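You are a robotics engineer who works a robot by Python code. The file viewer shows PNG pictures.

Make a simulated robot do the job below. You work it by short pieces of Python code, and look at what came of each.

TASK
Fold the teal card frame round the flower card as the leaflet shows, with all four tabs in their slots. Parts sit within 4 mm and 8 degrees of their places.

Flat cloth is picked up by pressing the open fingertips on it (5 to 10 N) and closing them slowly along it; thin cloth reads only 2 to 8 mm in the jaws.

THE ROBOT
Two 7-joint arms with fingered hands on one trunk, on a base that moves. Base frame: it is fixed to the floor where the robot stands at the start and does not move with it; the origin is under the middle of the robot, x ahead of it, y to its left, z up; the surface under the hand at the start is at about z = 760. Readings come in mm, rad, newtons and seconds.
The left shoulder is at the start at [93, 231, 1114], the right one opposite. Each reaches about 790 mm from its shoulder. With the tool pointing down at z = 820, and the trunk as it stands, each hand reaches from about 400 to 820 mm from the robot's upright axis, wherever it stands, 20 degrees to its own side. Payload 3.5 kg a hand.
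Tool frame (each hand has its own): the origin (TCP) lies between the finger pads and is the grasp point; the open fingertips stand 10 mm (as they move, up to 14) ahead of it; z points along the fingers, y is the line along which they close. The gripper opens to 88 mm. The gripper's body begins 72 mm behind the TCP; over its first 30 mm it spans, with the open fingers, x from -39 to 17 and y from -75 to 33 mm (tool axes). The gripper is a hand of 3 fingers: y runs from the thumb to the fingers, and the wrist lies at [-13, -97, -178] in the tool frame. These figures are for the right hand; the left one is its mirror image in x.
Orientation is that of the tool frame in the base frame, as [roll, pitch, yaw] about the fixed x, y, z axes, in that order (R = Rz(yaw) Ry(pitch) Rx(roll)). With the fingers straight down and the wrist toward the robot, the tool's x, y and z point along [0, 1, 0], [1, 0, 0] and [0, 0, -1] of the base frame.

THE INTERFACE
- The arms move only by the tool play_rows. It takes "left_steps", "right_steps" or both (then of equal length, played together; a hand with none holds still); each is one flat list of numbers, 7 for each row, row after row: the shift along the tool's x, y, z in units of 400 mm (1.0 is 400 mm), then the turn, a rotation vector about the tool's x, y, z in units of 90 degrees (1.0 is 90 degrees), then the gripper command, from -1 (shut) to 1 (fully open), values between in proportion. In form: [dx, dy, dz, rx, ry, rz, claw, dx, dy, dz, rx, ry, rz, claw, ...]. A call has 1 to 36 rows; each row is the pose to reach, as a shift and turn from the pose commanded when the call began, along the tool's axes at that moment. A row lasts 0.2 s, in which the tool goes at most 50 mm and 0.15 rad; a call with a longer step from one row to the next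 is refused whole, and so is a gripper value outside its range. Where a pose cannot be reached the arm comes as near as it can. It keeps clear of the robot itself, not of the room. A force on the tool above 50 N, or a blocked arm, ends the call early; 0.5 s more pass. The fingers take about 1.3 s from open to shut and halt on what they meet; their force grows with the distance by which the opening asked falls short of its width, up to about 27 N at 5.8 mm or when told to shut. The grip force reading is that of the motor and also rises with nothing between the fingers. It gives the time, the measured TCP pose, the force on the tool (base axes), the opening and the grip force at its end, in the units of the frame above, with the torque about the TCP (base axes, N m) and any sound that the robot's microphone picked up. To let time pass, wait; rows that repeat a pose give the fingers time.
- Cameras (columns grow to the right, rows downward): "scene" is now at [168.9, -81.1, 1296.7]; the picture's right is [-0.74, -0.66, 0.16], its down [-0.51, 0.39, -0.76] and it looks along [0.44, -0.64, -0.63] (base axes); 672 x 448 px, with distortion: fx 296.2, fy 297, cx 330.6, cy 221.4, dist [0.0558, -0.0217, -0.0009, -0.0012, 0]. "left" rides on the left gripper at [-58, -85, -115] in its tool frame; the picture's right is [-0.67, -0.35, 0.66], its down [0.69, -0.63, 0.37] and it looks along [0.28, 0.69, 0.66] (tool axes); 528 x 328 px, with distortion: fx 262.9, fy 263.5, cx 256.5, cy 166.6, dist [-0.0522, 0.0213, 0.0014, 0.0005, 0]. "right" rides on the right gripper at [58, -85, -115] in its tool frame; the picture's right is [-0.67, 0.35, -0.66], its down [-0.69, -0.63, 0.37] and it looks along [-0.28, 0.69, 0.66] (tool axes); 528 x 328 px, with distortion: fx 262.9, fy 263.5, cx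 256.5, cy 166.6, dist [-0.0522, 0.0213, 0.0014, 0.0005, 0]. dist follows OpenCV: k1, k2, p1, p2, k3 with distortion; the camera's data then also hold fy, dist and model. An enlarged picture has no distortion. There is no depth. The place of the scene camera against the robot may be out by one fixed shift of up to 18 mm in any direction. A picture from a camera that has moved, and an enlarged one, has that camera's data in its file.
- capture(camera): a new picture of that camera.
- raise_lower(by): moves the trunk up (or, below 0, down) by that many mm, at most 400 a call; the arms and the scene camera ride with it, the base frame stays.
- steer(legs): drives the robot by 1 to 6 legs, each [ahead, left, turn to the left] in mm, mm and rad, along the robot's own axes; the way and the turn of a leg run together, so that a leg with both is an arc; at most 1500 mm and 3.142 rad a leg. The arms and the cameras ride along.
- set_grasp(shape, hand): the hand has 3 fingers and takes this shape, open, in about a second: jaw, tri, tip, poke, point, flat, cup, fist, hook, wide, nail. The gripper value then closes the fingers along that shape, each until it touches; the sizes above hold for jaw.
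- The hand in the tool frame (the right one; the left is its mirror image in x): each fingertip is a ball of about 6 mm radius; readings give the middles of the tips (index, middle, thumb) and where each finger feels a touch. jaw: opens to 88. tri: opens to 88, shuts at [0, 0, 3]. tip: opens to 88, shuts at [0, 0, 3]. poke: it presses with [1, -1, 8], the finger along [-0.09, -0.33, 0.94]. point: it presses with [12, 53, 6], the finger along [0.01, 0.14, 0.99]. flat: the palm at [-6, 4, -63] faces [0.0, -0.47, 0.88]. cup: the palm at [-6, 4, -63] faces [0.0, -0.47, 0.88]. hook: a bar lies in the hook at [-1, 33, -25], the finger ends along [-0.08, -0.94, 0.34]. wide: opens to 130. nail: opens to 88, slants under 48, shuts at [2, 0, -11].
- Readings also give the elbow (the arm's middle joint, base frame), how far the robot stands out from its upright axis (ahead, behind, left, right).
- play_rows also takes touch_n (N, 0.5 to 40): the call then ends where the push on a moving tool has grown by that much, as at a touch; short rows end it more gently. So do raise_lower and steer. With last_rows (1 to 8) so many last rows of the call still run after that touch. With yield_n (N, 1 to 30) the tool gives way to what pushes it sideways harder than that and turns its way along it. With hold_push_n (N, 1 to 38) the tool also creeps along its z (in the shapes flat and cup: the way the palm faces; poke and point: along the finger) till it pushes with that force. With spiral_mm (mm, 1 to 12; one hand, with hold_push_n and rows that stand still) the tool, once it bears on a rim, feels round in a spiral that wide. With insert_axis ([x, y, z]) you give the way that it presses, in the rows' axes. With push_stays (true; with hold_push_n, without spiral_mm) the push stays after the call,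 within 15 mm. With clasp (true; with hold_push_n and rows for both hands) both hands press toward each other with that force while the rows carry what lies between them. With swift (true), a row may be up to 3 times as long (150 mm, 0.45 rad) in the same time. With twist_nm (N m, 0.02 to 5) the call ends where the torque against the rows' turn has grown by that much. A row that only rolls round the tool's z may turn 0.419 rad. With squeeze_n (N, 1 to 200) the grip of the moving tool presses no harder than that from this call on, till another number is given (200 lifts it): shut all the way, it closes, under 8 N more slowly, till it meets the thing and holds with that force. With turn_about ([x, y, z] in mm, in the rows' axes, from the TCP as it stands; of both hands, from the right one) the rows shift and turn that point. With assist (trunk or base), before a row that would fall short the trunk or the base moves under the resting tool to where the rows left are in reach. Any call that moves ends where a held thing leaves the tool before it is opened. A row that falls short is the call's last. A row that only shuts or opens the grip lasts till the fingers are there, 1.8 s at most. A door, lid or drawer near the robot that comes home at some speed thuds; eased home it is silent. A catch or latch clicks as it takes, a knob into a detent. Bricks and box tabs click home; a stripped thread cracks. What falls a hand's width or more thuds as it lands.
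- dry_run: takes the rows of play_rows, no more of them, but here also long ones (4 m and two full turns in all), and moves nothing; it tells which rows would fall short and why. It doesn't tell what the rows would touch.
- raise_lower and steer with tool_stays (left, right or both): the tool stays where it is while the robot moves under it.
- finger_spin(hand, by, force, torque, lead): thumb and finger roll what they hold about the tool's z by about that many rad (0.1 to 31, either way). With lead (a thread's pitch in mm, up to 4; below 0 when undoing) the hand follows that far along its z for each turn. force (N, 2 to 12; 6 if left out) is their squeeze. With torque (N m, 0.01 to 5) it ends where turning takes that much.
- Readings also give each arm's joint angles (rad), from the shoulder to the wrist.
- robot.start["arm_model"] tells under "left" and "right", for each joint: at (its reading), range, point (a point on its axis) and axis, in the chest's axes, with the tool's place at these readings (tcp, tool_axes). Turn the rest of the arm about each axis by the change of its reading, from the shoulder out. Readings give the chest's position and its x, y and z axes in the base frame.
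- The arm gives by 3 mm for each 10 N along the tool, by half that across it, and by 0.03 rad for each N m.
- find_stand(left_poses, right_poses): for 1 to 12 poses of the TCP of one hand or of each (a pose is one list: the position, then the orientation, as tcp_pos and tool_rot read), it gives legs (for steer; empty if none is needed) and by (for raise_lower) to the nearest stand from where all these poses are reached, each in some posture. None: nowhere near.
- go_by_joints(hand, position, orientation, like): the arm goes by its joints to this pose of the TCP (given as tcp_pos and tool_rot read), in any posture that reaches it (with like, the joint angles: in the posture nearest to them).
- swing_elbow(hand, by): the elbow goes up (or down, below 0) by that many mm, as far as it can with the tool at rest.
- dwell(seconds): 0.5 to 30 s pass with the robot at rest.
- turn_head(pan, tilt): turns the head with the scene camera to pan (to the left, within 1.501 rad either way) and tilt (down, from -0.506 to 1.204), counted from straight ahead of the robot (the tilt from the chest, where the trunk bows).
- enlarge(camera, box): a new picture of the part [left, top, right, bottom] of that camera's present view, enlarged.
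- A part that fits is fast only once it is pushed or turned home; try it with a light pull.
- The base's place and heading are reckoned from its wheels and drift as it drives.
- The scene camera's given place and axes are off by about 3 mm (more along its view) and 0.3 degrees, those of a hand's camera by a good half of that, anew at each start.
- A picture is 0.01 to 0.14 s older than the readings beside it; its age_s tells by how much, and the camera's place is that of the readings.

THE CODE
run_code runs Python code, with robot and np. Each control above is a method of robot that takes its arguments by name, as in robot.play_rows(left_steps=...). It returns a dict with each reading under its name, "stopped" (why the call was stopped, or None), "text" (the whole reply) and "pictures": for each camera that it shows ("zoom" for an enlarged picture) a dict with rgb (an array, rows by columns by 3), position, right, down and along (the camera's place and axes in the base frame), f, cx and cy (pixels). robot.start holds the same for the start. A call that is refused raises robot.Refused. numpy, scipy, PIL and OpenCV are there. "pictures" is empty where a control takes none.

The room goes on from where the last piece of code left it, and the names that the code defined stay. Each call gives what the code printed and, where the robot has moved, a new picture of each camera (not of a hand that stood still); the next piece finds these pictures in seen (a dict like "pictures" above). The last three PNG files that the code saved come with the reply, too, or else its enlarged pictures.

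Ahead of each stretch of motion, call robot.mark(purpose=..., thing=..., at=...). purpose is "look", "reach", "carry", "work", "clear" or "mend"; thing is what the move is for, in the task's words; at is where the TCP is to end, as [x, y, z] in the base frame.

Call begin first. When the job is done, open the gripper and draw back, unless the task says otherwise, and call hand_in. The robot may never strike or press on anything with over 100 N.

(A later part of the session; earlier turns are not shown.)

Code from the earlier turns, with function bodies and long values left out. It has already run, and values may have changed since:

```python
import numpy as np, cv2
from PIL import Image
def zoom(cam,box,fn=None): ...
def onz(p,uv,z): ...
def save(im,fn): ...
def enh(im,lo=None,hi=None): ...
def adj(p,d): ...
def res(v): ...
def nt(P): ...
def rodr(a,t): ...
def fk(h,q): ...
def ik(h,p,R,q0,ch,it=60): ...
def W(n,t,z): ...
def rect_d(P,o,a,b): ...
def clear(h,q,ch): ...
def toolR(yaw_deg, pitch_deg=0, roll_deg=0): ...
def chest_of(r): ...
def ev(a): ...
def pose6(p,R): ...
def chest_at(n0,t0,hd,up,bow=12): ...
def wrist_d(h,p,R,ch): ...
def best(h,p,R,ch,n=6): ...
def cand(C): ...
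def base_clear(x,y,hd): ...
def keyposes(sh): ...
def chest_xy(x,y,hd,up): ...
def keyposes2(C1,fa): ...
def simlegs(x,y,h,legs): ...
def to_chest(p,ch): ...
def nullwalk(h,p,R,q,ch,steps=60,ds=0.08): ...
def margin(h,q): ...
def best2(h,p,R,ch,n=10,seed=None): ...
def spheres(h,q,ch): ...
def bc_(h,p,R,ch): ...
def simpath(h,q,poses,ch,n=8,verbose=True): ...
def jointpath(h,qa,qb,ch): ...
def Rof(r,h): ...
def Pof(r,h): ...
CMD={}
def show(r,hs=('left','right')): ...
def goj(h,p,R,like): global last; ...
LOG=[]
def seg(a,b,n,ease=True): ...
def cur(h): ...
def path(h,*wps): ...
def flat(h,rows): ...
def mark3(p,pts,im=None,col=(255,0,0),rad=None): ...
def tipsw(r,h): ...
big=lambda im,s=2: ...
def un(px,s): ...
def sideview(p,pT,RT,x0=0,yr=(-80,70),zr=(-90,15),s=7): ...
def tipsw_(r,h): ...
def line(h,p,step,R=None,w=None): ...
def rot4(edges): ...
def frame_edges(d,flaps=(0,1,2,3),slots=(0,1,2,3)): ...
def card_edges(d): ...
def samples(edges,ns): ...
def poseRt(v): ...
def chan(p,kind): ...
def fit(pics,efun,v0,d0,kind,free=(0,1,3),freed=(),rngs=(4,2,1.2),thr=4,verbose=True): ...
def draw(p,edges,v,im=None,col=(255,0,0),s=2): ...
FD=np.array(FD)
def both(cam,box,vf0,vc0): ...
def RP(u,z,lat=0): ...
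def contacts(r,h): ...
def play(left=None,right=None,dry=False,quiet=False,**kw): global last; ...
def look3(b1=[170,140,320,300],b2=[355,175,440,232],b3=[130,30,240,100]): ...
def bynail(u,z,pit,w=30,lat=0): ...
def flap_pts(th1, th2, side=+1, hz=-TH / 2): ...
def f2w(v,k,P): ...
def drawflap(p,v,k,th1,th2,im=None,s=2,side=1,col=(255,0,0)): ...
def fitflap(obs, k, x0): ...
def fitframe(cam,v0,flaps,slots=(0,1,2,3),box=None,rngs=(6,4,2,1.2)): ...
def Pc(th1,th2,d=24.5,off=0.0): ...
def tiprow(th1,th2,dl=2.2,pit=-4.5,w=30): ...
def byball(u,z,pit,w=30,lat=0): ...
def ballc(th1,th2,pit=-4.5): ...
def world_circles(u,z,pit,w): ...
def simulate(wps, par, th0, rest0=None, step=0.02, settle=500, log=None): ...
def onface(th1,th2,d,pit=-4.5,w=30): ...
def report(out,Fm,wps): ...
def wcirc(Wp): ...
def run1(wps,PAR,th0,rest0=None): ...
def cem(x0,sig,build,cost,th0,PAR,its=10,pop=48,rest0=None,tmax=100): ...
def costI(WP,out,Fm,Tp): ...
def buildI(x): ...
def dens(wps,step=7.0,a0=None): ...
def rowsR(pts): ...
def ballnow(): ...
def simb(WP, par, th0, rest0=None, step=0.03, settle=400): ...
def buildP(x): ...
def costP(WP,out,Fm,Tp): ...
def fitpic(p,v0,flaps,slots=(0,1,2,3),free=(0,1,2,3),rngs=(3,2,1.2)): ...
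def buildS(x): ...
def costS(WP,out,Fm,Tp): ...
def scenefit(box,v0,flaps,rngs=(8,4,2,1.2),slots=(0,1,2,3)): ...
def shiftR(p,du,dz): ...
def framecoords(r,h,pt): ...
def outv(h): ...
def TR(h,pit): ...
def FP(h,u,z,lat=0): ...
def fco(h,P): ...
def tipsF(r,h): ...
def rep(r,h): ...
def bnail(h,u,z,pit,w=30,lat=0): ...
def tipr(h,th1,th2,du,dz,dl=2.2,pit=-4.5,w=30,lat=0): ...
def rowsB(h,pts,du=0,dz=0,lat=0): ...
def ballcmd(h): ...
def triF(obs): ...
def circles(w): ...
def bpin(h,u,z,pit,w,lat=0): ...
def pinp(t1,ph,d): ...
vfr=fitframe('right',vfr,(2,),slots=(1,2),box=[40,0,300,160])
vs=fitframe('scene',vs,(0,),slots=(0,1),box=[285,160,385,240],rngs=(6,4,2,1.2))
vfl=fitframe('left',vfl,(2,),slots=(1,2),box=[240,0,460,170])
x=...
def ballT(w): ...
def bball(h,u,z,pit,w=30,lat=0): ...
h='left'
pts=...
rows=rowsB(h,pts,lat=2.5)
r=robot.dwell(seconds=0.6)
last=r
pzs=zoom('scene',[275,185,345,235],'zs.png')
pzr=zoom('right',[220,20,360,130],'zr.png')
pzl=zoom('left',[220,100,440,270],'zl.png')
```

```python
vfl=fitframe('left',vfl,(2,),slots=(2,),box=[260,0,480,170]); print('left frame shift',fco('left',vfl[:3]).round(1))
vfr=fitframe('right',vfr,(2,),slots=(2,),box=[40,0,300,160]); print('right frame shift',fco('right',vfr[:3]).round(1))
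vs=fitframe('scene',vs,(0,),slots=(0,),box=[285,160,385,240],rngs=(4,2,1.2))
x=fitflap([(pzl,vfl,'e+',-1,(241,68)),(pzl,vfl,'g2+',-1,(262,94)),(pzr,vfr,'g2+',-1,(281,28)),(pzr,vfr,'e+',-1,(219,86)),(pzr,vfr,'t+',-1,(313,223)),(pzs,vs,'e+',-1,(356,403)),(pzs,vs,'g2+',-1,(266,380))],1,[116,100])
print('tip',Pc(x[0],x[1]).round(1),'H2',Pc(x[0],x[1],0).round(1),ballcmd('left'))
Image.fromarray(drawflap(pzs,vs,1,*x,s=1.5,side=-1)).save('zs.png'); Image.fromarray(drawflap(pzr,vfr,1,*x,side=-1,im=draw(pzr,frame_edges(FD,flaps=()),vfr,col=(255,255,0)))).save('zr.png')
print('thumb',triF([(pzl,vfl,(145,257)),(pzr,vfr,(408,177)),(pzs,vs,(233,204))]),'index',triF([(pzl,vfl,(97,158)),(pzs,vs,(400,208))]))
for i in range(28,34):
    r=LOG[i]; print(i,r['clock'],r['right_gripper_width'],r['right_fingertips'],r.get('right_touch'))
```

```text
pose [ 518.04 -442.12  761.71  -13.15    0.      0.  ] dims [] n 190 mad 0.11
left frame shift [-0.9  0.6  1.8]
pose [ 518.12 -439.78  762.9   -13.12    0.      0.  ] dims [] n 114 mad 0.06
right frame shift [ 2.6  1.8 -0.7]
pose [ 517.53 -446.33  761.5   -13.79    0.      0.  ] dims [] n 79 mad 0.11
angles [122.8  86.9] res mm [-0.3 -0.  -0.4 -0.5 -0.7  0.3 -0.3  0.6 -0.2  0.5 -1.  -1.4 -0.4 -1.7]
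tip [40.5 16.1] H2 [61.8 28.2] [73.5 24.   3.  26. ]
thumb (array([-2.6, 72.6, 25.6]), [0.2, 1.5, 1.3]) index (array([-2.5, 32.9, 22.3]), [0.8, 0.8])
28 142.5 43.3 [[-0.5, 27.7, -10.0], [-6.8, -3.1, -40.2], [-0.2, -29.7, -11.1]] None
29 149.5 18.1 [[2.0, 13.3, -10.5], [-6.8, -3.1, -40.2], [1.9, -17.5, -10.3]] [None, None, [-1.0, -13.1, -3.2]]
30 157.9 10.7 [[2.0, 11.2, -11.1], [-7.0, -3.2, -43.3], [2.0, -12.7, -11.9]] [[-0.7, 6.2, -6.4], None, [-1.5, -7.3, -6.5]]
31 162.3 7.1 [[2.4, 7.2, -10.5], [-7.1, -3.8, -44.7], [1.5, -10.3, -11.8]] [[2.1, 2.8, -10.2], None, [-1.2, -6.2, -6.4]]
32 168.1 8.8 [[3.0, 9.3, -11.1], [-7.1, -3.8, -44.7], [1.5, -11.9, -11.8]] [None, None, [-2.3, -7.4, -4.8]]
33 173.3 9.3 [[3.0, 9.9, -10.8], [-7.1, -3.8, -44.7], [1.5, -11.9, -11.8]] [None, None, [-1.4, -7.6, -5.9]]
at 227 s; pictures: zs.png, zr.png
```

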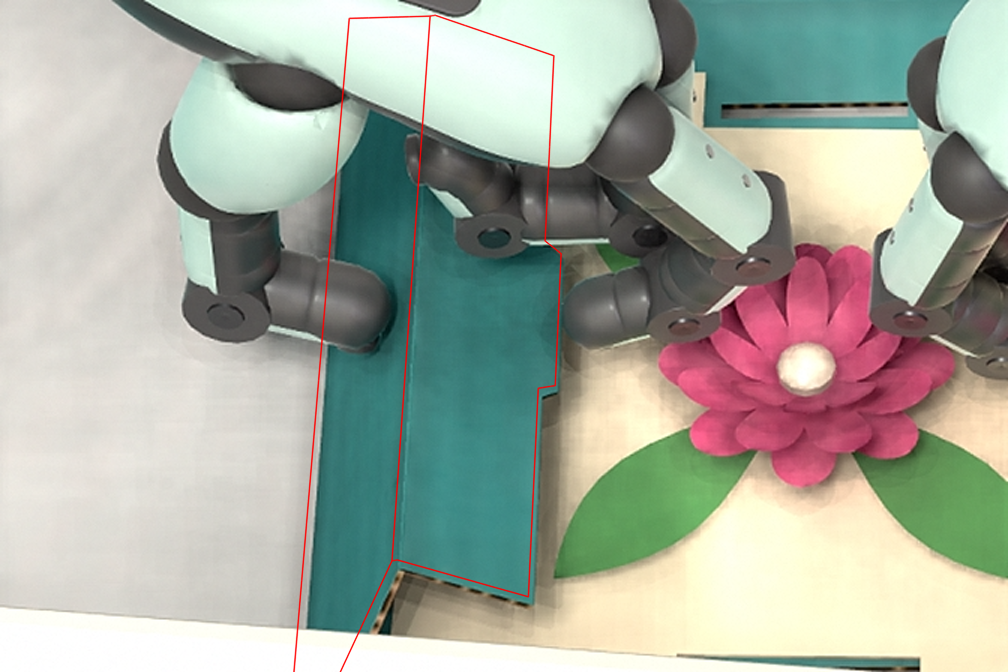

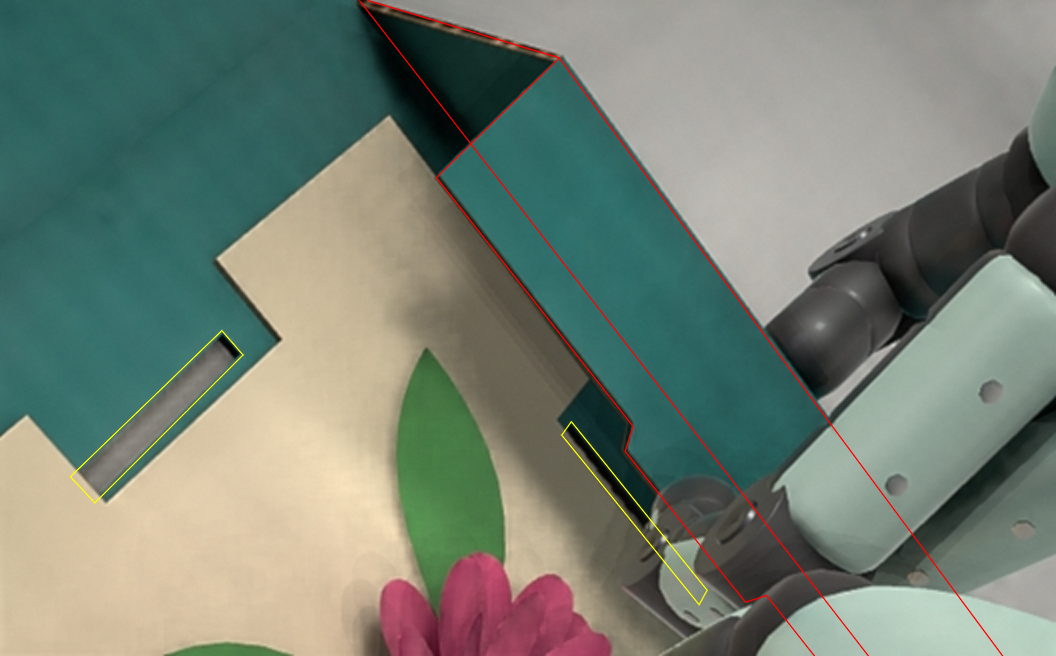

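```python
h='left'
CMD[h]=(Pof(last,h),Rof(last,h))
pts=[(74,26.3,0,26),(73.8,26.5,0,22),(73.6,26.3,1,18),(73.5,25,5,14),(73.5,23,10,10.5)]+[(73.5,23,10,10.5)]*6
rows=rowsB(h,pts,lat=3)
robot.mark(purpose='work',thing='left flap of the teal card frame (swing its tab over the slot)',at=[float(x) for x in rows[-1][0]])
r=play(left=rows)
rep(r,'left'); print(r['left_gripper_width']); r=robot.dwell(seconds=0.8); last=r; rep(r,'left'); print(r['left_gripper_width'])
pzs=zoom('scene',[285,195,335,235],'zs.png'); pzr=zoom('right',[230,25,330,125],'zr.png'); pzl=zoom('left',[220,100,440,270],'zl.png')
```

```text
t 229.6 stopped: None chest [8.9, -325.8, 1114.2]
left [534.6, -377.8, 771.0] yaw -103.1 pitch 9.8 roll 0.3 F [0.8, 1.0, 0.9] w 9.9 g 3.1 tips [[-3.3, 9.5, -11.8], [6.0, -3.4, -43.8], [-2.0, -11.2, -12.1]] q [1.86, 0.78, -2.29, 1.46, -0.48, 0.5, 1.71] clear leaf 80
  > left_mean force: [0.67, 0.73, 0.52]
  > left_touch: [[1.3, 5.9, -6.1], -, [1.2, -6.2, -5.7]]
  > right_mean force: [-0.11, -0.5, 9.64]
  > right_still pressing with: 9
  > right_touch: [-, [-7.7, 0.8, -20.1], [-0.8, -9.4, -5.4]]
  > left joints allow a turn about the tool's z of: [1.571, -0.524]
  > stops so far: 2
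left tcp [65.5  9.9  3.3] nail [72.1 15.4  3.3] {'index': [54.1, 19.9, -0.0], 'middle': [61.4, 53.7, 9.1], 'thumb': [74.5, 23.7, 1.3]} Fu 0.9 Fz 0.5 touch [[1.3, 5.9, -6.1], None, [1.2, -6.2, -5.7]]
9.9
left tcp [65.1 10.2  3.3] nail [71.6 15.7  3.3] {'index': [52.0, 18.5, 0.4], 'middle': [61.0, 52.5, 11.0], 'thumb': [73.5, 22.7, 1.7]} Fu 0.1 Fz 1.3 touch [[0.9, 6.1, -6.3], None, [1.6, -7.0, -5.4]]
9.8
at 231 s; pictures: scene, left, zs.png, zr.png, zl.png
```

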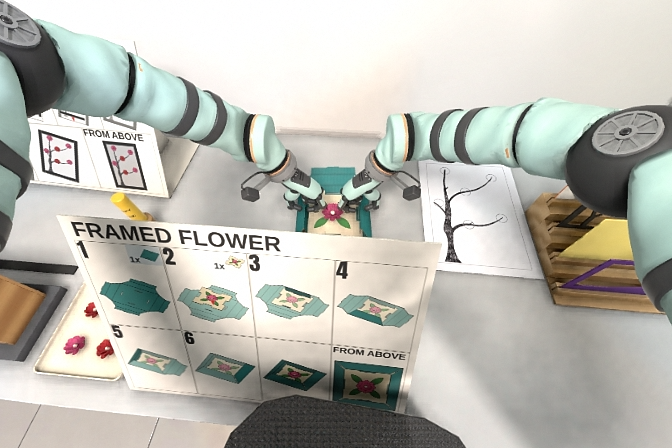

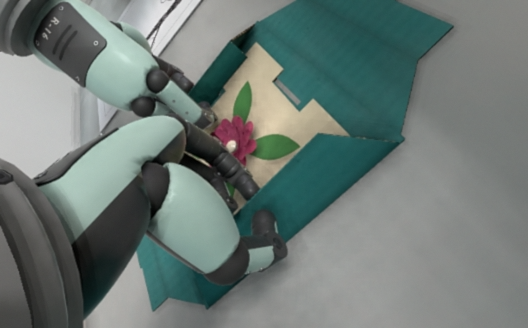

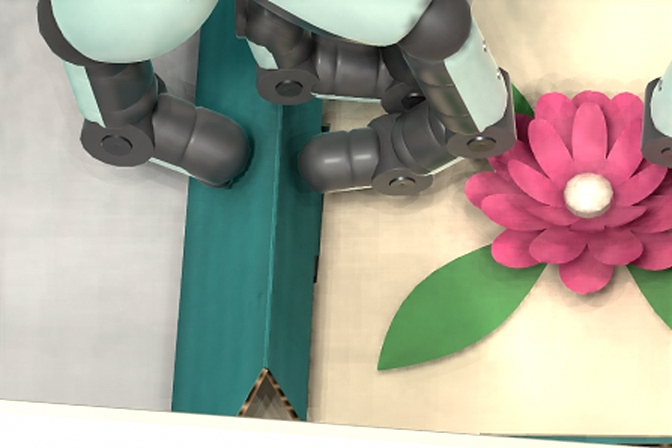

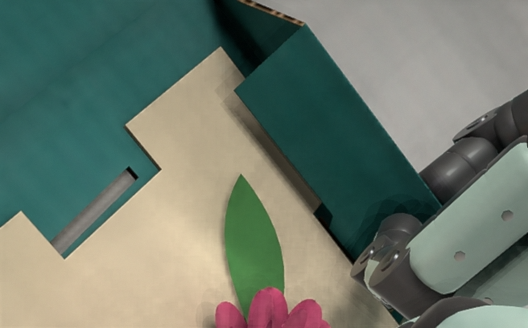

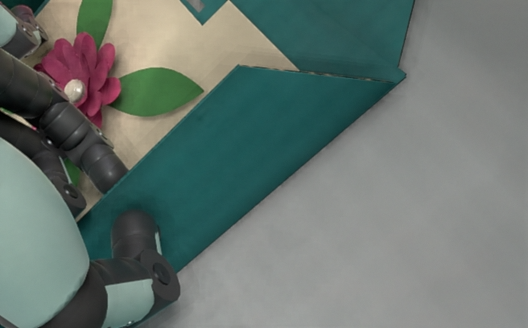

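```python
def fitz(cam,v0,flaps,slots,box,z=None,rngs=(4,2,1.2)):
    pics=[robot.capture(camera=cam)['pictures'][cam]] if cam!='scene' else []
    pics.append(zoom(cam,box)); v0=np.array(v0,float)
    if z is not None: v0[2]=z
    return fit(pics,lambda d:frame_edges(d,flaps=flaps,slots=slots),v0,FD,'teal',free=(0,1,3),rngs=rngs)[0]
vfr=fitz('right',[520.1,-440.3,761.5,-13.3,0,0],(2,),(2,),[40,0,300,160])
vfl=fitz('left',[518.2,-443,762,-13.2,0,0],(2,),(2,),[240,0,470,170])
vs=fitz('scene',[517.4,-447,761.5,-13.4,0,0],(0,),(0,),[285,160,385,240])
x=fitflap([(pzl,vfl,'h2+',-1,(238,65)),(pzr,vfr,'g2+',-1,(303,25)),(pzr,vfr,'e+',-1,(234,91)),(pzs,vs,'g2+',-1,(268,368))],1,[124,120])
print('tip',Pc(x[0],x[1]).round(1),'H2',Pc(x[0],x[1],0).round(1),ballcmd('left'))
Image.fromarray(drawflap(pzs,vs,1,*x,s=1.5,side=-1,im=draw(pzs,frame_edges(FD,flaps=()),vs,col=(255,255,0),s=1.5))).save('zs.png'); Image.fromarray(drawflap(pzr,vfr,1,*x,side=-1,im=draw(pzr,frame_edges(FD,flaps=()),vfr,col=(255,255,0)))).save('zr.png')
Image.fromarray(enh(zoom('right',[270,70,315,115])['rgb'])).save('zr2.png')
```

```text
pose [ 517.93 -439.37  761.5   -13.35    0.      0.  ] dims [] n 124 mad 0.15
pose [ 518.88 -443.02  762.    -13.47    0.      0.  ] dims [] n 122 mad 0.13
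pose [ 517.52 -446.5   761.5   -13.76    0.      0.  ] dims [] n 81 mad 0.14
angles [128.4 136.1] res mm [ 0.3  1.1 -1.2  0.9 -0.3 -0.3 -0.6 -1.3]
tip [56.8  1.9] H2 [59.2 26.3] [73.5 23.  10.  10.5]
at 231 s; pictures: zs.png, zr.png, zr2.png
```

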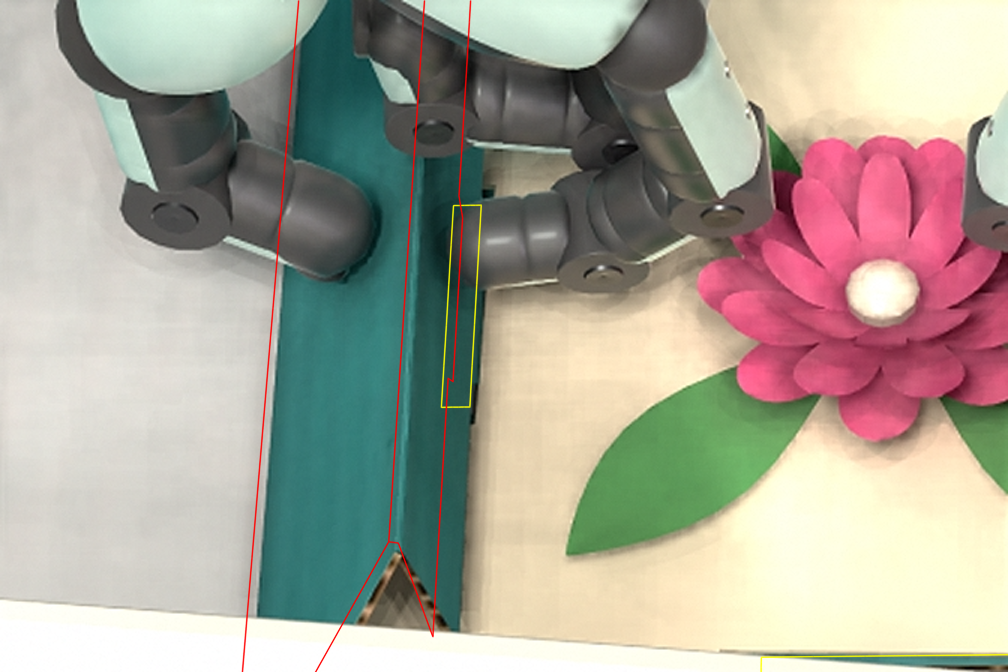

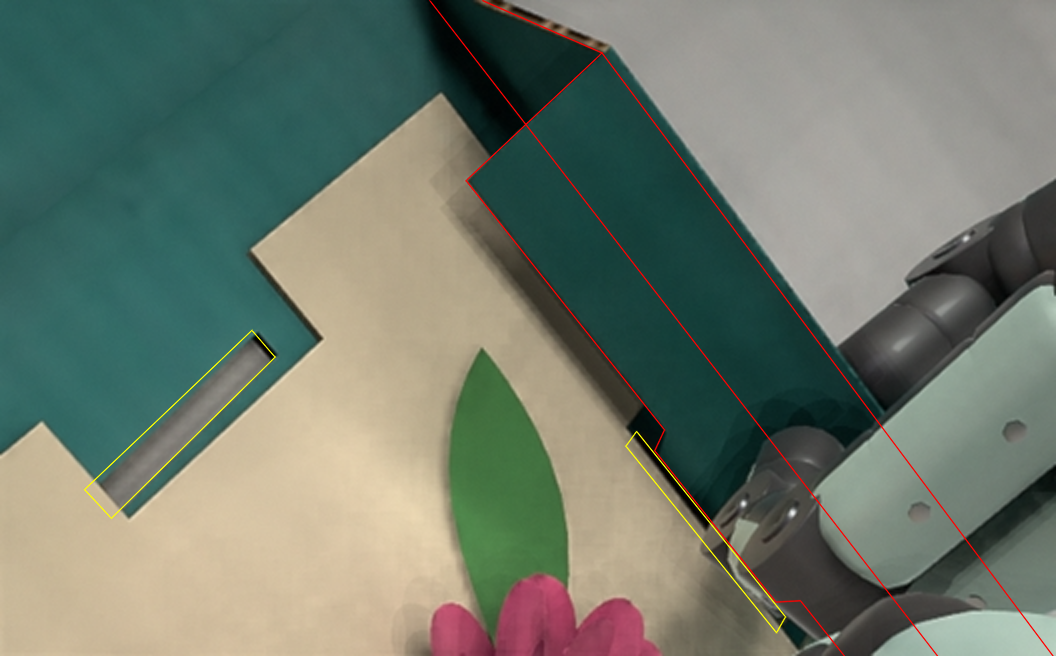

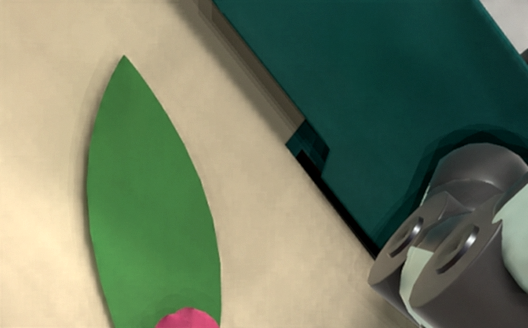

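```python
def scF(p,v,uv,z):
    Rv,t=poseRt(v); P=onz(p,np.array(uv,float),v[2]+z); return (Rv.T@(P-t)).round(1)
pw=zoom('scene',[285,190,385,250])
im=draw(pw,frame_edges(FD,flaps=(0,)),vs,col=(255,255,0),s=2)
Image.fromarray(im).save('w.png')
for n,uv,z in [('foot',(178,350),-0.6),('foot',(188,200),-0.6),('ridge',(270,350),27),('strip edge',(310,350),6),('tab edge',(319,245),3.5),('notch corner',(318,283),1),('notch corner2',(329,126),1)]:
    print(n,scF(pzs,vs,uv,z))
Image.fromarray(enh(zoom('scene',[305,203,323,225])['rgb'])).save('zs.png')
print(np.array(pzs['position']), poseRt(vs)[0].T@(np.array(pzs['position'])-vs[:3]),poseRt(vfr)[0].T@(np.array(pzr['position'])-vfr[:3]))
```

```text
foot [-33.5  78.9  -0.6]
foot [ 1.4 79.4 -0.6]
ridge [-51.5  57.7  27. ]
strip edge [-38.1  53.    6. ]
tab edge [-12.5  52.7   3.5]
notch corner [-19.6  52.8   1. ]
notch corner2 [17.8 52.3  1. ]
[ 150.3 -367.5 1290.8] [-375.47473176  -10.59231587  529.3       ] [ -56.39814389 -124.52106944  131.6       ]
at 231 s; pictures: w.png, zs.png
```

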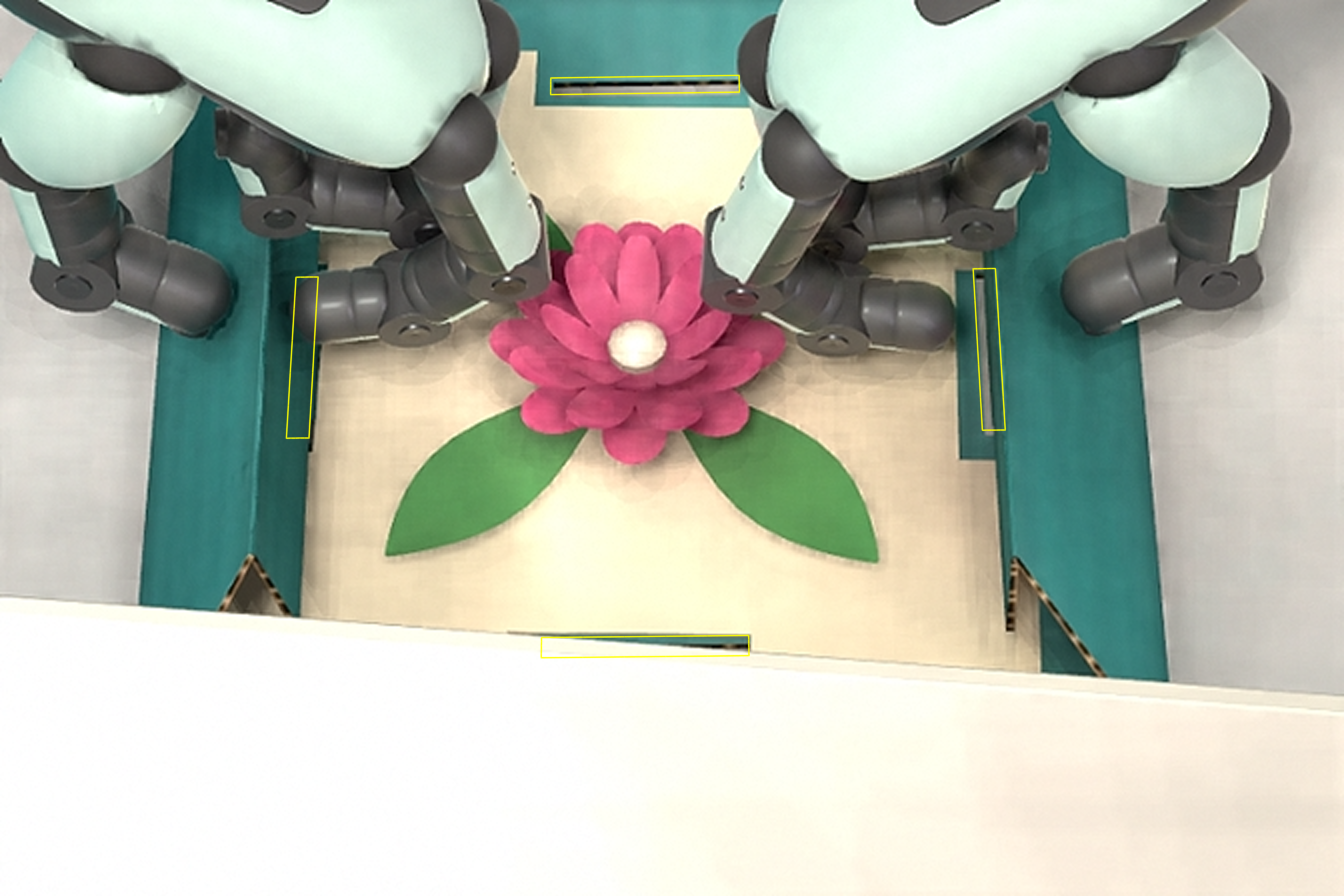

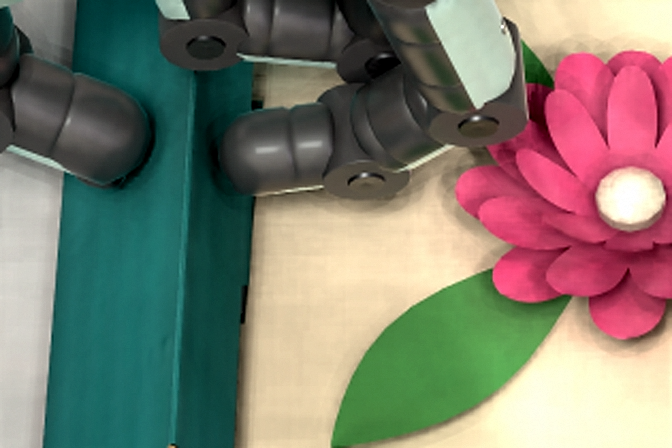

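```python
h='left'
def shf(h,du,dz,w=None):
    p,R,w0=cur(h); return (p+du*outv(h)+np.array([0,0,dz]),R,w0 if w is None else w)
rows=[shf(h,0.4,-0.8),shf(h,0.1,-1.7),shf(h,-0.5,-2.6),shf(h,-1.1,-3.4)]; rows+=[rows[-1]]*3
robot.mark(purpose='work',thing='left flap of the teal card frame (tab into its slot)',at=[float(x) for x in rows[-1][0]])
r=play(left=rows)
rep(r,'left'); print(r['left_gripper_width'])
pzs=zoom('scene',[285,195,335,235],'zs.png'); pzr=zoom('right',[230,25,330,125],'zr.png')
```

```text
t 232.3 stopped: None chest [7.8, -325.4, 1113.8]
left [533.8, -379.6, 767.9] yaw -103.0 pitch 9.8 roll 0.3 F [-0.2, 1.1, 4.4] w 9.9 g 0.0 tips [[-2.6, 11.3, -9.6], [7.3, -3.0, -41.0], [-2.5, -12.5, -10.8]] q [1.86, 0.77, -2.28, 1.45, -0.48, 0.49, 1.71] clear leaf 78
  > left_mean force: [-0.11, 1.89, 4.88]
  > left_touch: [[-0.6, 6.1, -7.1], -, [1.8, -7.8, -4.7]]
  > right_mean force: [0.46, -0.57, 9.33]
  > right_still pressing with: 9
  > right_touch: [-, [-8.8, -0.2, -20.6], [-0.4, -10.3, -6.9]]
  > left joints allow a turn about the tool's z of: [1.396, -0.524]
  > stops so far: 2
left tcp [63.5  6.8  3. ] nail [70.2 12.3  2.9] {'index': [50.8, 14.3, 0.3], 'middle': [59.5, 47.7, 10.1], 'thumb': [74.0, 19.6, 0.4]} Fu 1.8 Fz 4.9 touch [[-0.6, 6.1, -7.1], None, [1.8, -7.8, -4.7]]
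9.9
at 232 s; pictures: scene, zs.png, zr.png
```

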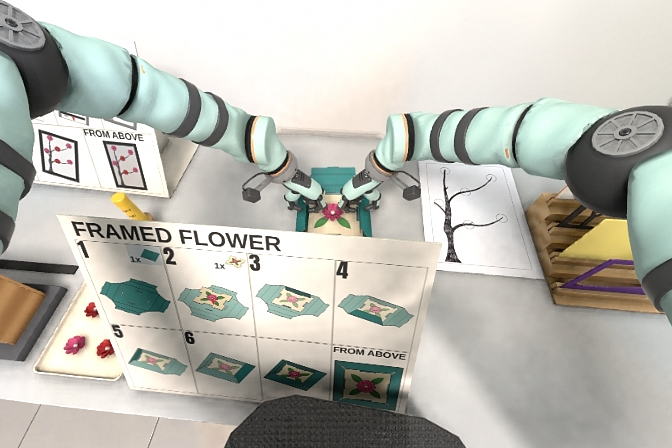

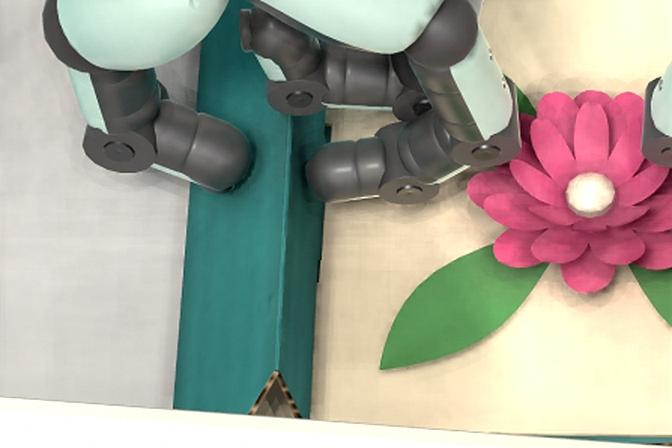

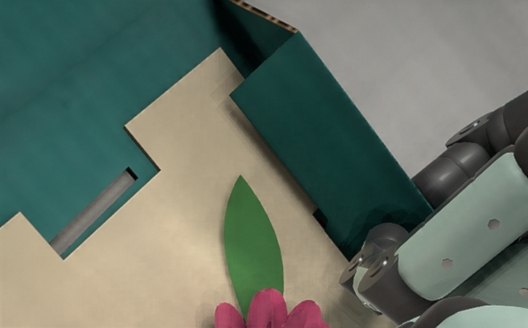

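```python
p1=zoom('right',[272,72,317,117]); im=np.clip((p1['rgb']/255.)**0.55*255,0,255).astype(np.uint8); Image.fromarray(big(im,2)).save('zr2.png')
p2=zoom('scene',[305,208,323,230]); im=np.clip((p2['rgb']/255.)**0.7*255,0,255).astype(np.uint8); Image.fromarray(im).save('zs.png')
for n,uv,z in [('foot',(180,350),-0.6),('ridge',(281,350),26),('strip edge',(313,350),4),('tab edge',(321,245),1.5),('notch corner',(320,283),1),('notch corner2',(331,126),1)]:
    print(n,scF(pzs,vs,uv,z))
```

```text
foot [-33.6  78.8  -0.6]
ridge [-51.   56.1  26. ]
strip edge [-36.9  53.    4. ]
tab edge [-11.2  52.8   1.5]
notch corner [-19.7  52.7   1. ]
notch corner2 [17.7 52.2  1. ]
at 232 s; pictures: zr2.png, zs.png
```

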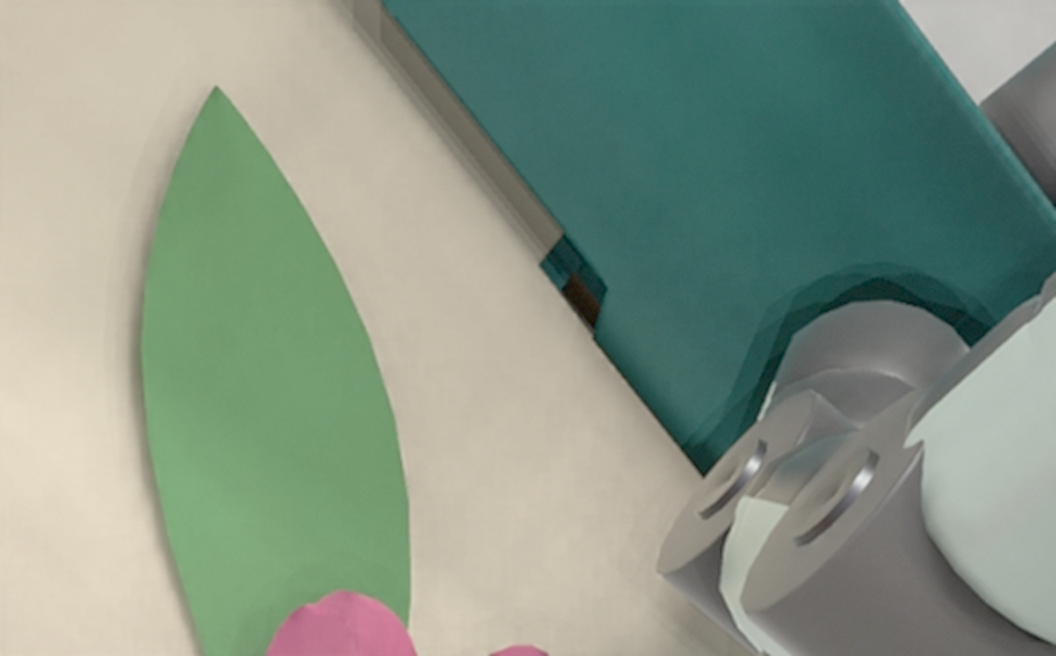

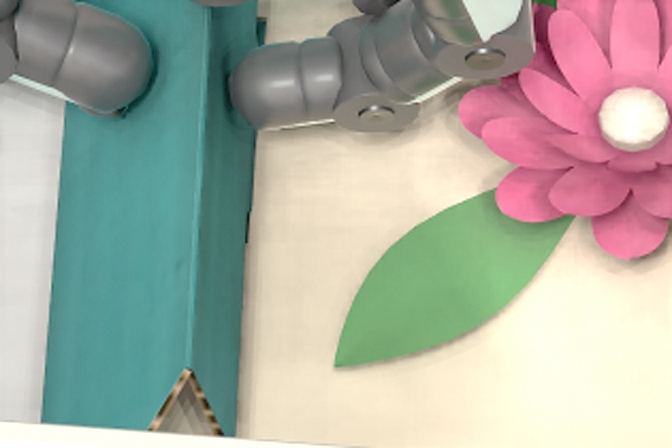

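```python
h='left'
rows=[shf(h,0.3,0.7,10.5),shf(h,0.6,1.1,7.4),shf(h,0.6,1.0,7.4),shf(h,0.6,0.8,7.4),shf(h,0.6,0.6,7.4),shf(h,0.6,0.6,7.4)]
robot.mark(purpose='work',thing='left flap of the teal card frame (tab into its slot)',at=[float(x) for x in rows[-1][0]])
r=play(left=rows)
rep(r,'left'); print(r['left_gripper_width'])
pzs=zoom('scene',[285,195,335,235],'zs.png')
p1=zoom('right',[272,72,317,117]); im=np.clip((p1['rgb']/255.)**0.55*255,0,255).astype(np.uint8); Image.fromarray(big(im,2)).save('zr2.png')
```

```text
t 234.0 stopped: None chest [8.3, -325.5, 1113.8]
left [534.0, -377.1, 767.7] yaw -103.1 pitch 9.8 roll 0.3 F [0.4, 1.9, 0.5] w 7.6 g 3.7 tips [[-2.6, 9.0, -11.1], [6.9, -3.1, -46.8], [-2.8, -10.8, -12.4]] q [1.86, 0.77, -2.28, 1.46, -0.48, 0.49, 1.71] clear leaf 78
  > left_touch: [[-1.8, 4.4, -10.5], -, [1.4, -6.4, -4.8]]
  > right_still pressing with: 9
  > right_touch: [-, [-8.1, 0.5, -21.4], [-1.9, -9.9, -5.0]]
  > left joints allow a turn about the tool's z of: [1.396, -0.524]
  > stops so far: 2
left tcp [66.   6.6  2.6] nail [71.5 11.9  2.6] {'index': [55.3, 16.0, -0.1], 'middle': [61.1, 53.3, 9.2], 'thumb': [74.6, 20.6, -0.3]} Fu 1.9 Fz 0.5 touch [[-1.8, 4.4, -10.5], None, [1.4, -6.4, -4.8]]
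7.6
at 234 s; pictures: scene, zs.png, zr2.png
```

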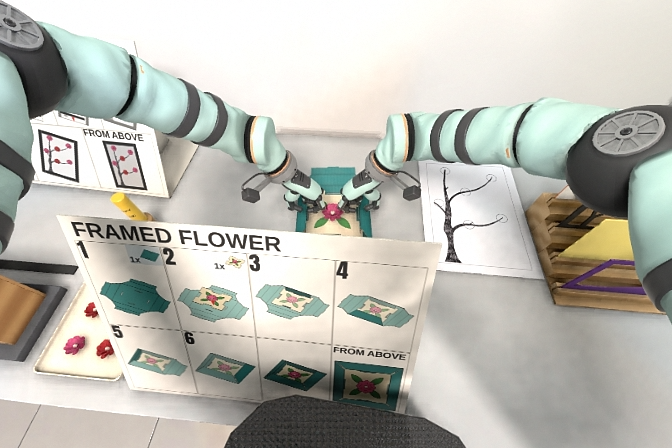

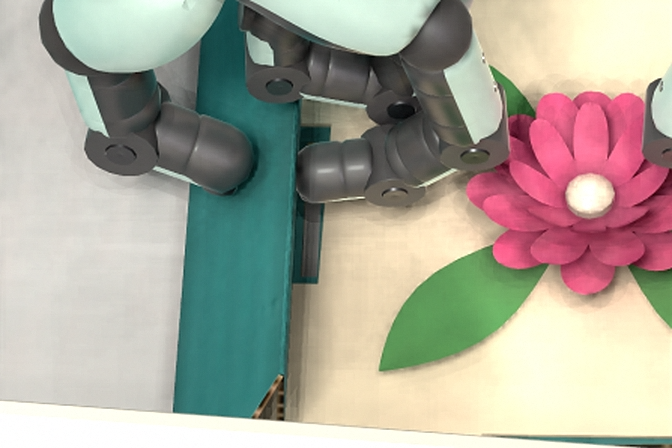

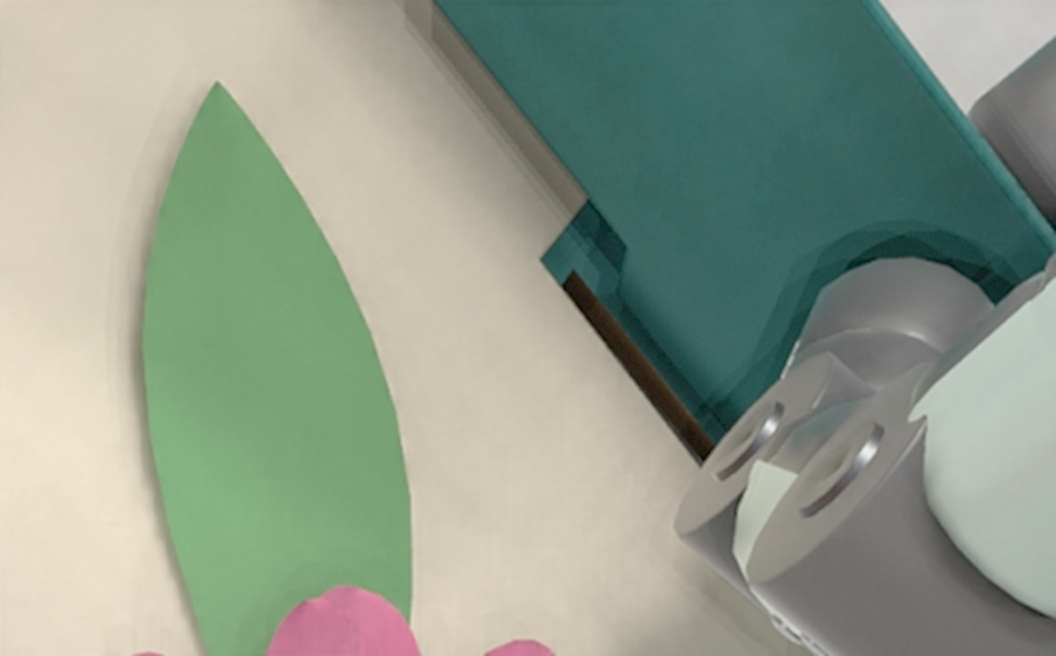

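```python
h='left'
rows=[shf(h,*a) for a in [(-0.7,0.1),(-1.3,0.5),(-1.9,0.9),(-2.3,1.1),(-2.4,0.5),(-2.5,-0.2),(-2.5,-0.2),(-2.5,-0.2)]]
robot.mark(purpose='work',thing='left flap of the teal card frame (tab into its slot)',at=[float(x) for x in rows[-1][0]])
r=play(left=rows)
rep(r,'left'); print(r['left_gripper_width'])
pzs=zoom('scene',[285,195,335,235],'zs.png')
p1=zoom('right',[272,72,317,117]); im=np.clip((p1['rgb']/255.)**0.55*255,0,255).astype(np.uint8); Image.fromarray(big(im,2)).save('zr2.png')
```

```text
t 236.1 stopped: stopped in row 8 (left hand): the held thing left the tool; the commanded pose is now the measured one chest [7.8, -325.6, 1113.8]
left [533.0, -381.1, 769.7] yaw -103.1 pitch 9.8 roll 0.3 F [0.6, 2.2, 2.8] w 8.3 g 0.0 tips [[-3.0, 10.0, -9.3], [8.1, -2.6, -40.1], [-1.6, -11.8, -11.0]] q [1.86, 0.77, -2.28, 1.46, -0.48, 0.49, 1.71] clear leaf 79
  > left_mean force: [1.2, 4.1, 3.28]
  > left_touch: [-, -, [0.7, -7.0, -3.6]]
  > right_mean force: [-0.2, -1.56, 9.27]
  > right_still pressing with: 9
  > right_touch: [-, [-8.3, 1.3, -19.7], [-0.6, -9.4, -5.8]]
  > left joints allow a turn about the tool's z of: [1.571, -0.524]
  > stops so far: 2
  > stopped in row 8 (left hand): the held thing left the tool; the commanded pose is now the measured one
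left tcp [61.9  8.6  2.5] nail [67.7 14.   2.5] {'index': [50.5, 16.0, -0.5], 'middle': [57.6, 48.6, 10.4], 'thumb': [71.7, 21.4, 0.8]} Fu 4.3 Fz 3.3 touch [None, None, [0.7, -7.0, -3.6]]
8.3
at 236 s; pictures: scene, zs.png, zr2.png
```

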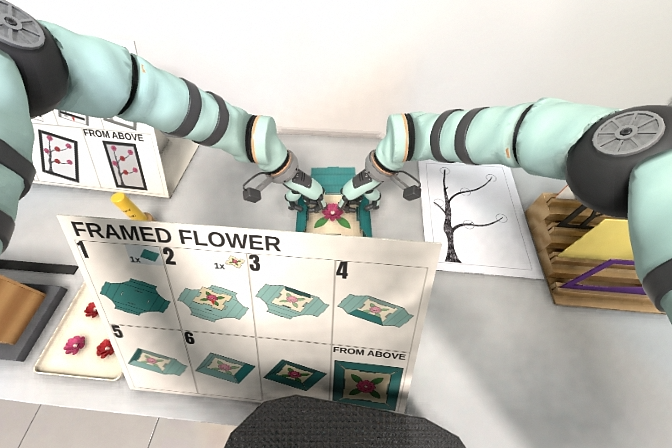

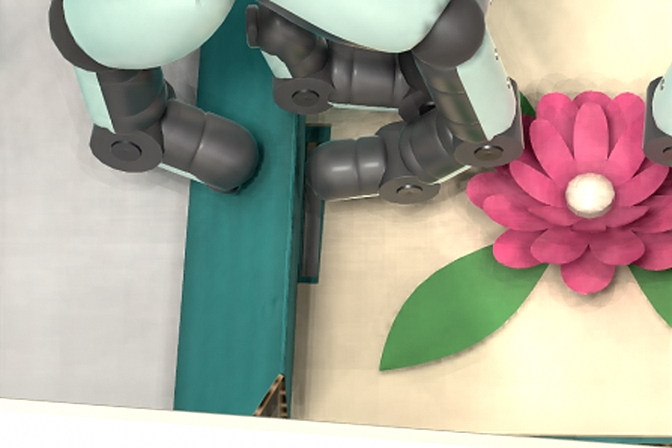

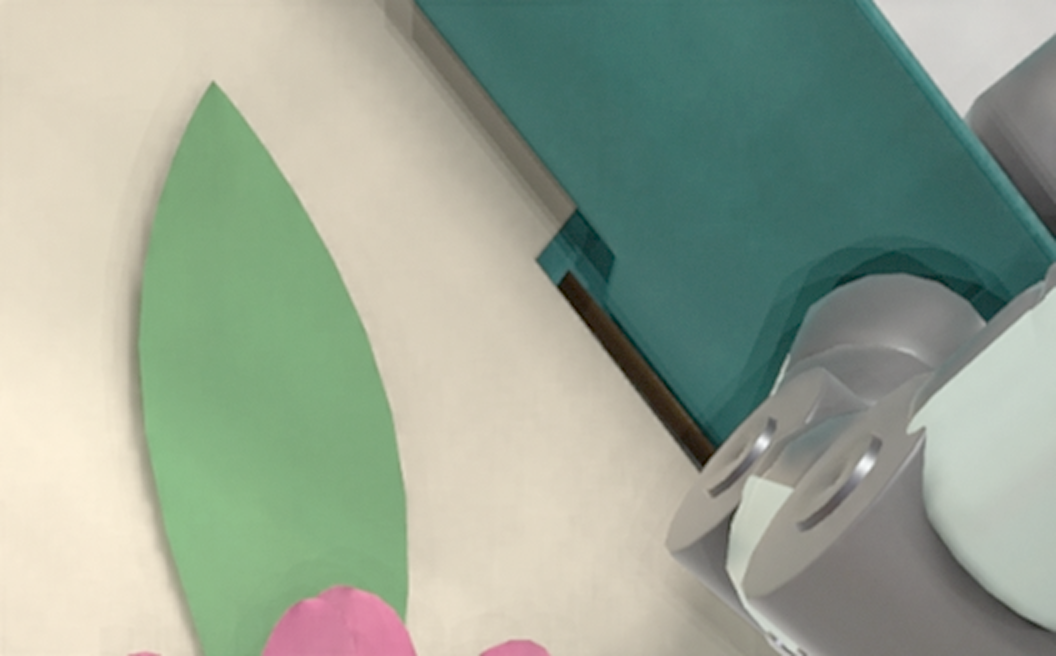

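```python
h='left'
r=robot.dwell(seconds=0.6); last=r; rep(r,'left'); print(r.get('heard'))
rows=[shf(h,*a) for a in [(0.1,0.4),(0.2,0.8),(0.3,1.2),(0.3,1.2),(0.3,1.2)]]
r=play(left=rows)
rep(r,'left'); print(r['left_gripper_width'])
pzs=zoom('scene',[285,195,335,235],'zs.png')
p1=zoom('right',[272,72,317,117]); im=np.clip((p1['rgb']/255.)**0.55*255,0,255).astype(np.uint8); Image.fromarray(big(im,2)).save('zr2.png')
```

```text
left tcp [62.4  9.   2.5] nail [68.1 14.4  2.5] {'index': [51.0, 16.4, -0.5], 'middle': [58.1, 49.0, 10.4], 'thumb': [71.5, 21.5, 0.4]} Fu 2.9 Fz 3.4 touch [None, None, [1.7, -7.1, -3.8]]
None
t 237.9 stopped: None chest [8.0, -325.4, 1113.8]
left [532.9, -378.5, 769.9] yaw -103.1 pitch 9.8 roll 0.3 F [1.7, 3.0, 1.9] w 8.1 g 0.0 tips [[-3.0, 10.0, -9.3], [8.1, -2.6, -40.1], [-1.8, -10.2, -12.0]] q [1.86, 0.77, -2.29, 1.46, -0.48, 0.49, 1.71] clear leaf 79
  > left_mean force: [0.99, 3.95, 1.06]
  > left_touch: [-, -, [1.1, -5.8, -5.3]]
  > right_mean force: [-0.94, -1.9, 9.9]
  > right_still pressing with: 9
  > right_touch: [-, [-8.0, 0.6, -20.6], [-1.2, -10.0, -6.4]]
  > left joints allow a turn about the tool's z of: [1.571, -0.524]
  > stops so far: 2
left tcp [64.4  8.8  1.8] nail [70.1 14.2  1.8] {'index': [53.0, 16.2, -1.2], 'middle': [60.1, 48.8, 9.7], 'thumb': [72.4, 22.4, -0.0]} Fu 4.1 Fz 1.1 touch [None, None, [1.1, -5.8, -5.3]]
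8.1
at 238 s; pictures: scene, zs.png, zr2.png
```

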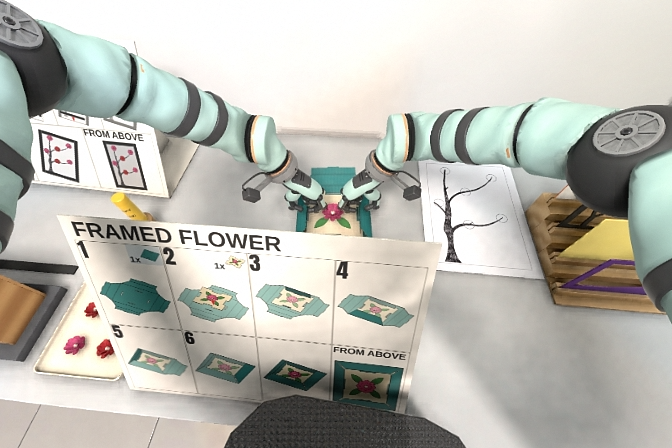

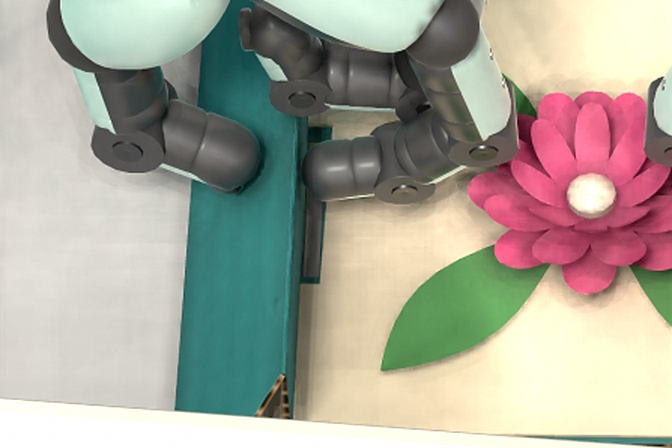

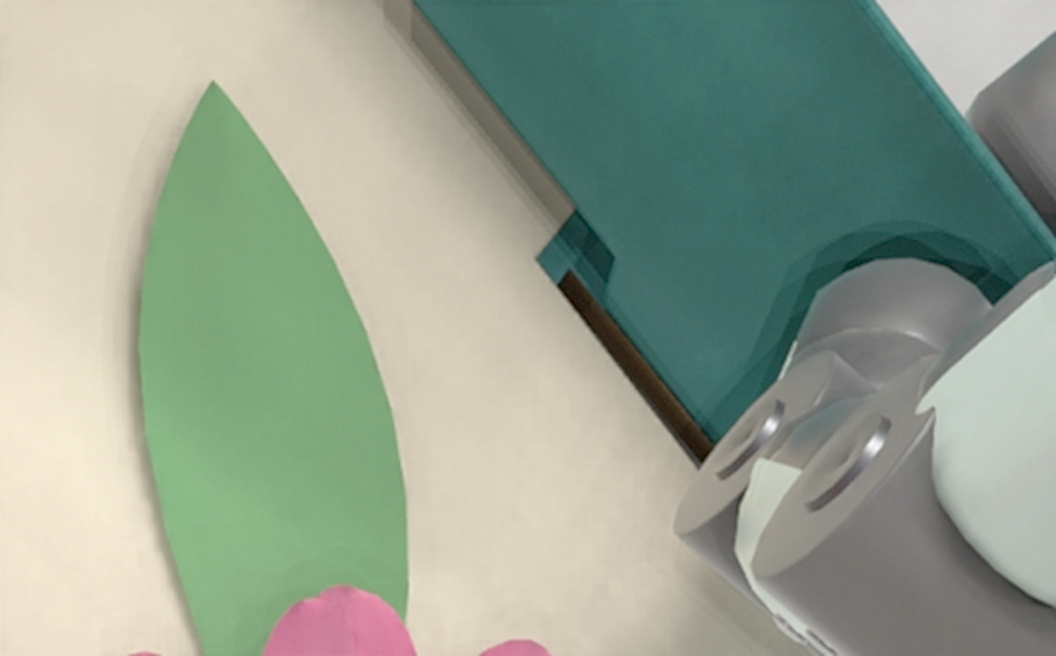

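```python
h='left'
rows=[shf(h,*a) for a in [(0.0,0.5),(0.0,1.0),(0.0,1.6),(0.0,1.6),(0.0,1.6)]]
r=play(left=rows)
rep(r,'left'); print(r['left_gripper_width'])
pzs=zoom('scene',[285,195,335,235],'zs.png')
p1=zoom('right',[272,72,317,117]); im=np.clip((p1['rgb']/255.)**0.55*255,0,255).astype(np.uint8); Image.fromarray(big(im,2)).save('zr2.png')
```

```text
t 239.4 stopped: None chest [8.0, -325.6, 1113.8]
left [533.2, -380.8, 771.6] yaw -103.1 pitch 9.8 roll 0.3 F [0.6, 2.3, 0.8] w 6.9 g 0.0 tips [[-3.0, 10.0, -9.3], [8.1, -2.6, -40.1], [-1.8, -9.0, -12.1]] q [1.87, 0.77, -2.29, 1.46, -0.48, 0.5, 1.71] clear leaf 80
  > left_mean force: [1.07, 2.16, 1.39]
  > left_touch: [-, -, [1.5, -5.3, -5.0]]
  > right_mean force: [-0.5, -1.49, 9.24]
  > right_still pressing with: 9
  > right_touch: [-, [-7.9, 1.1, -20.8], [-1.8, -10.3, -7.0]]
  > left joints allow a turn about the tool's z of: [1.571, -0.524]
  > stops so far: 2
left tcp [62.2 10.5  2.6] nail [67.4 15.8  2.6] {'index': [50.8, 17.9, -0.4], 'middle': [58.0, 50.5, 10.5], 'thumb': [69.0, 23.9, 0.8]} Fu 2.3 Fz 1.4 touch [None, None, [1.5, -5.3, -5.0]]
6.9
at 239 s; pictures: scene, zs.png, zr2.png
```

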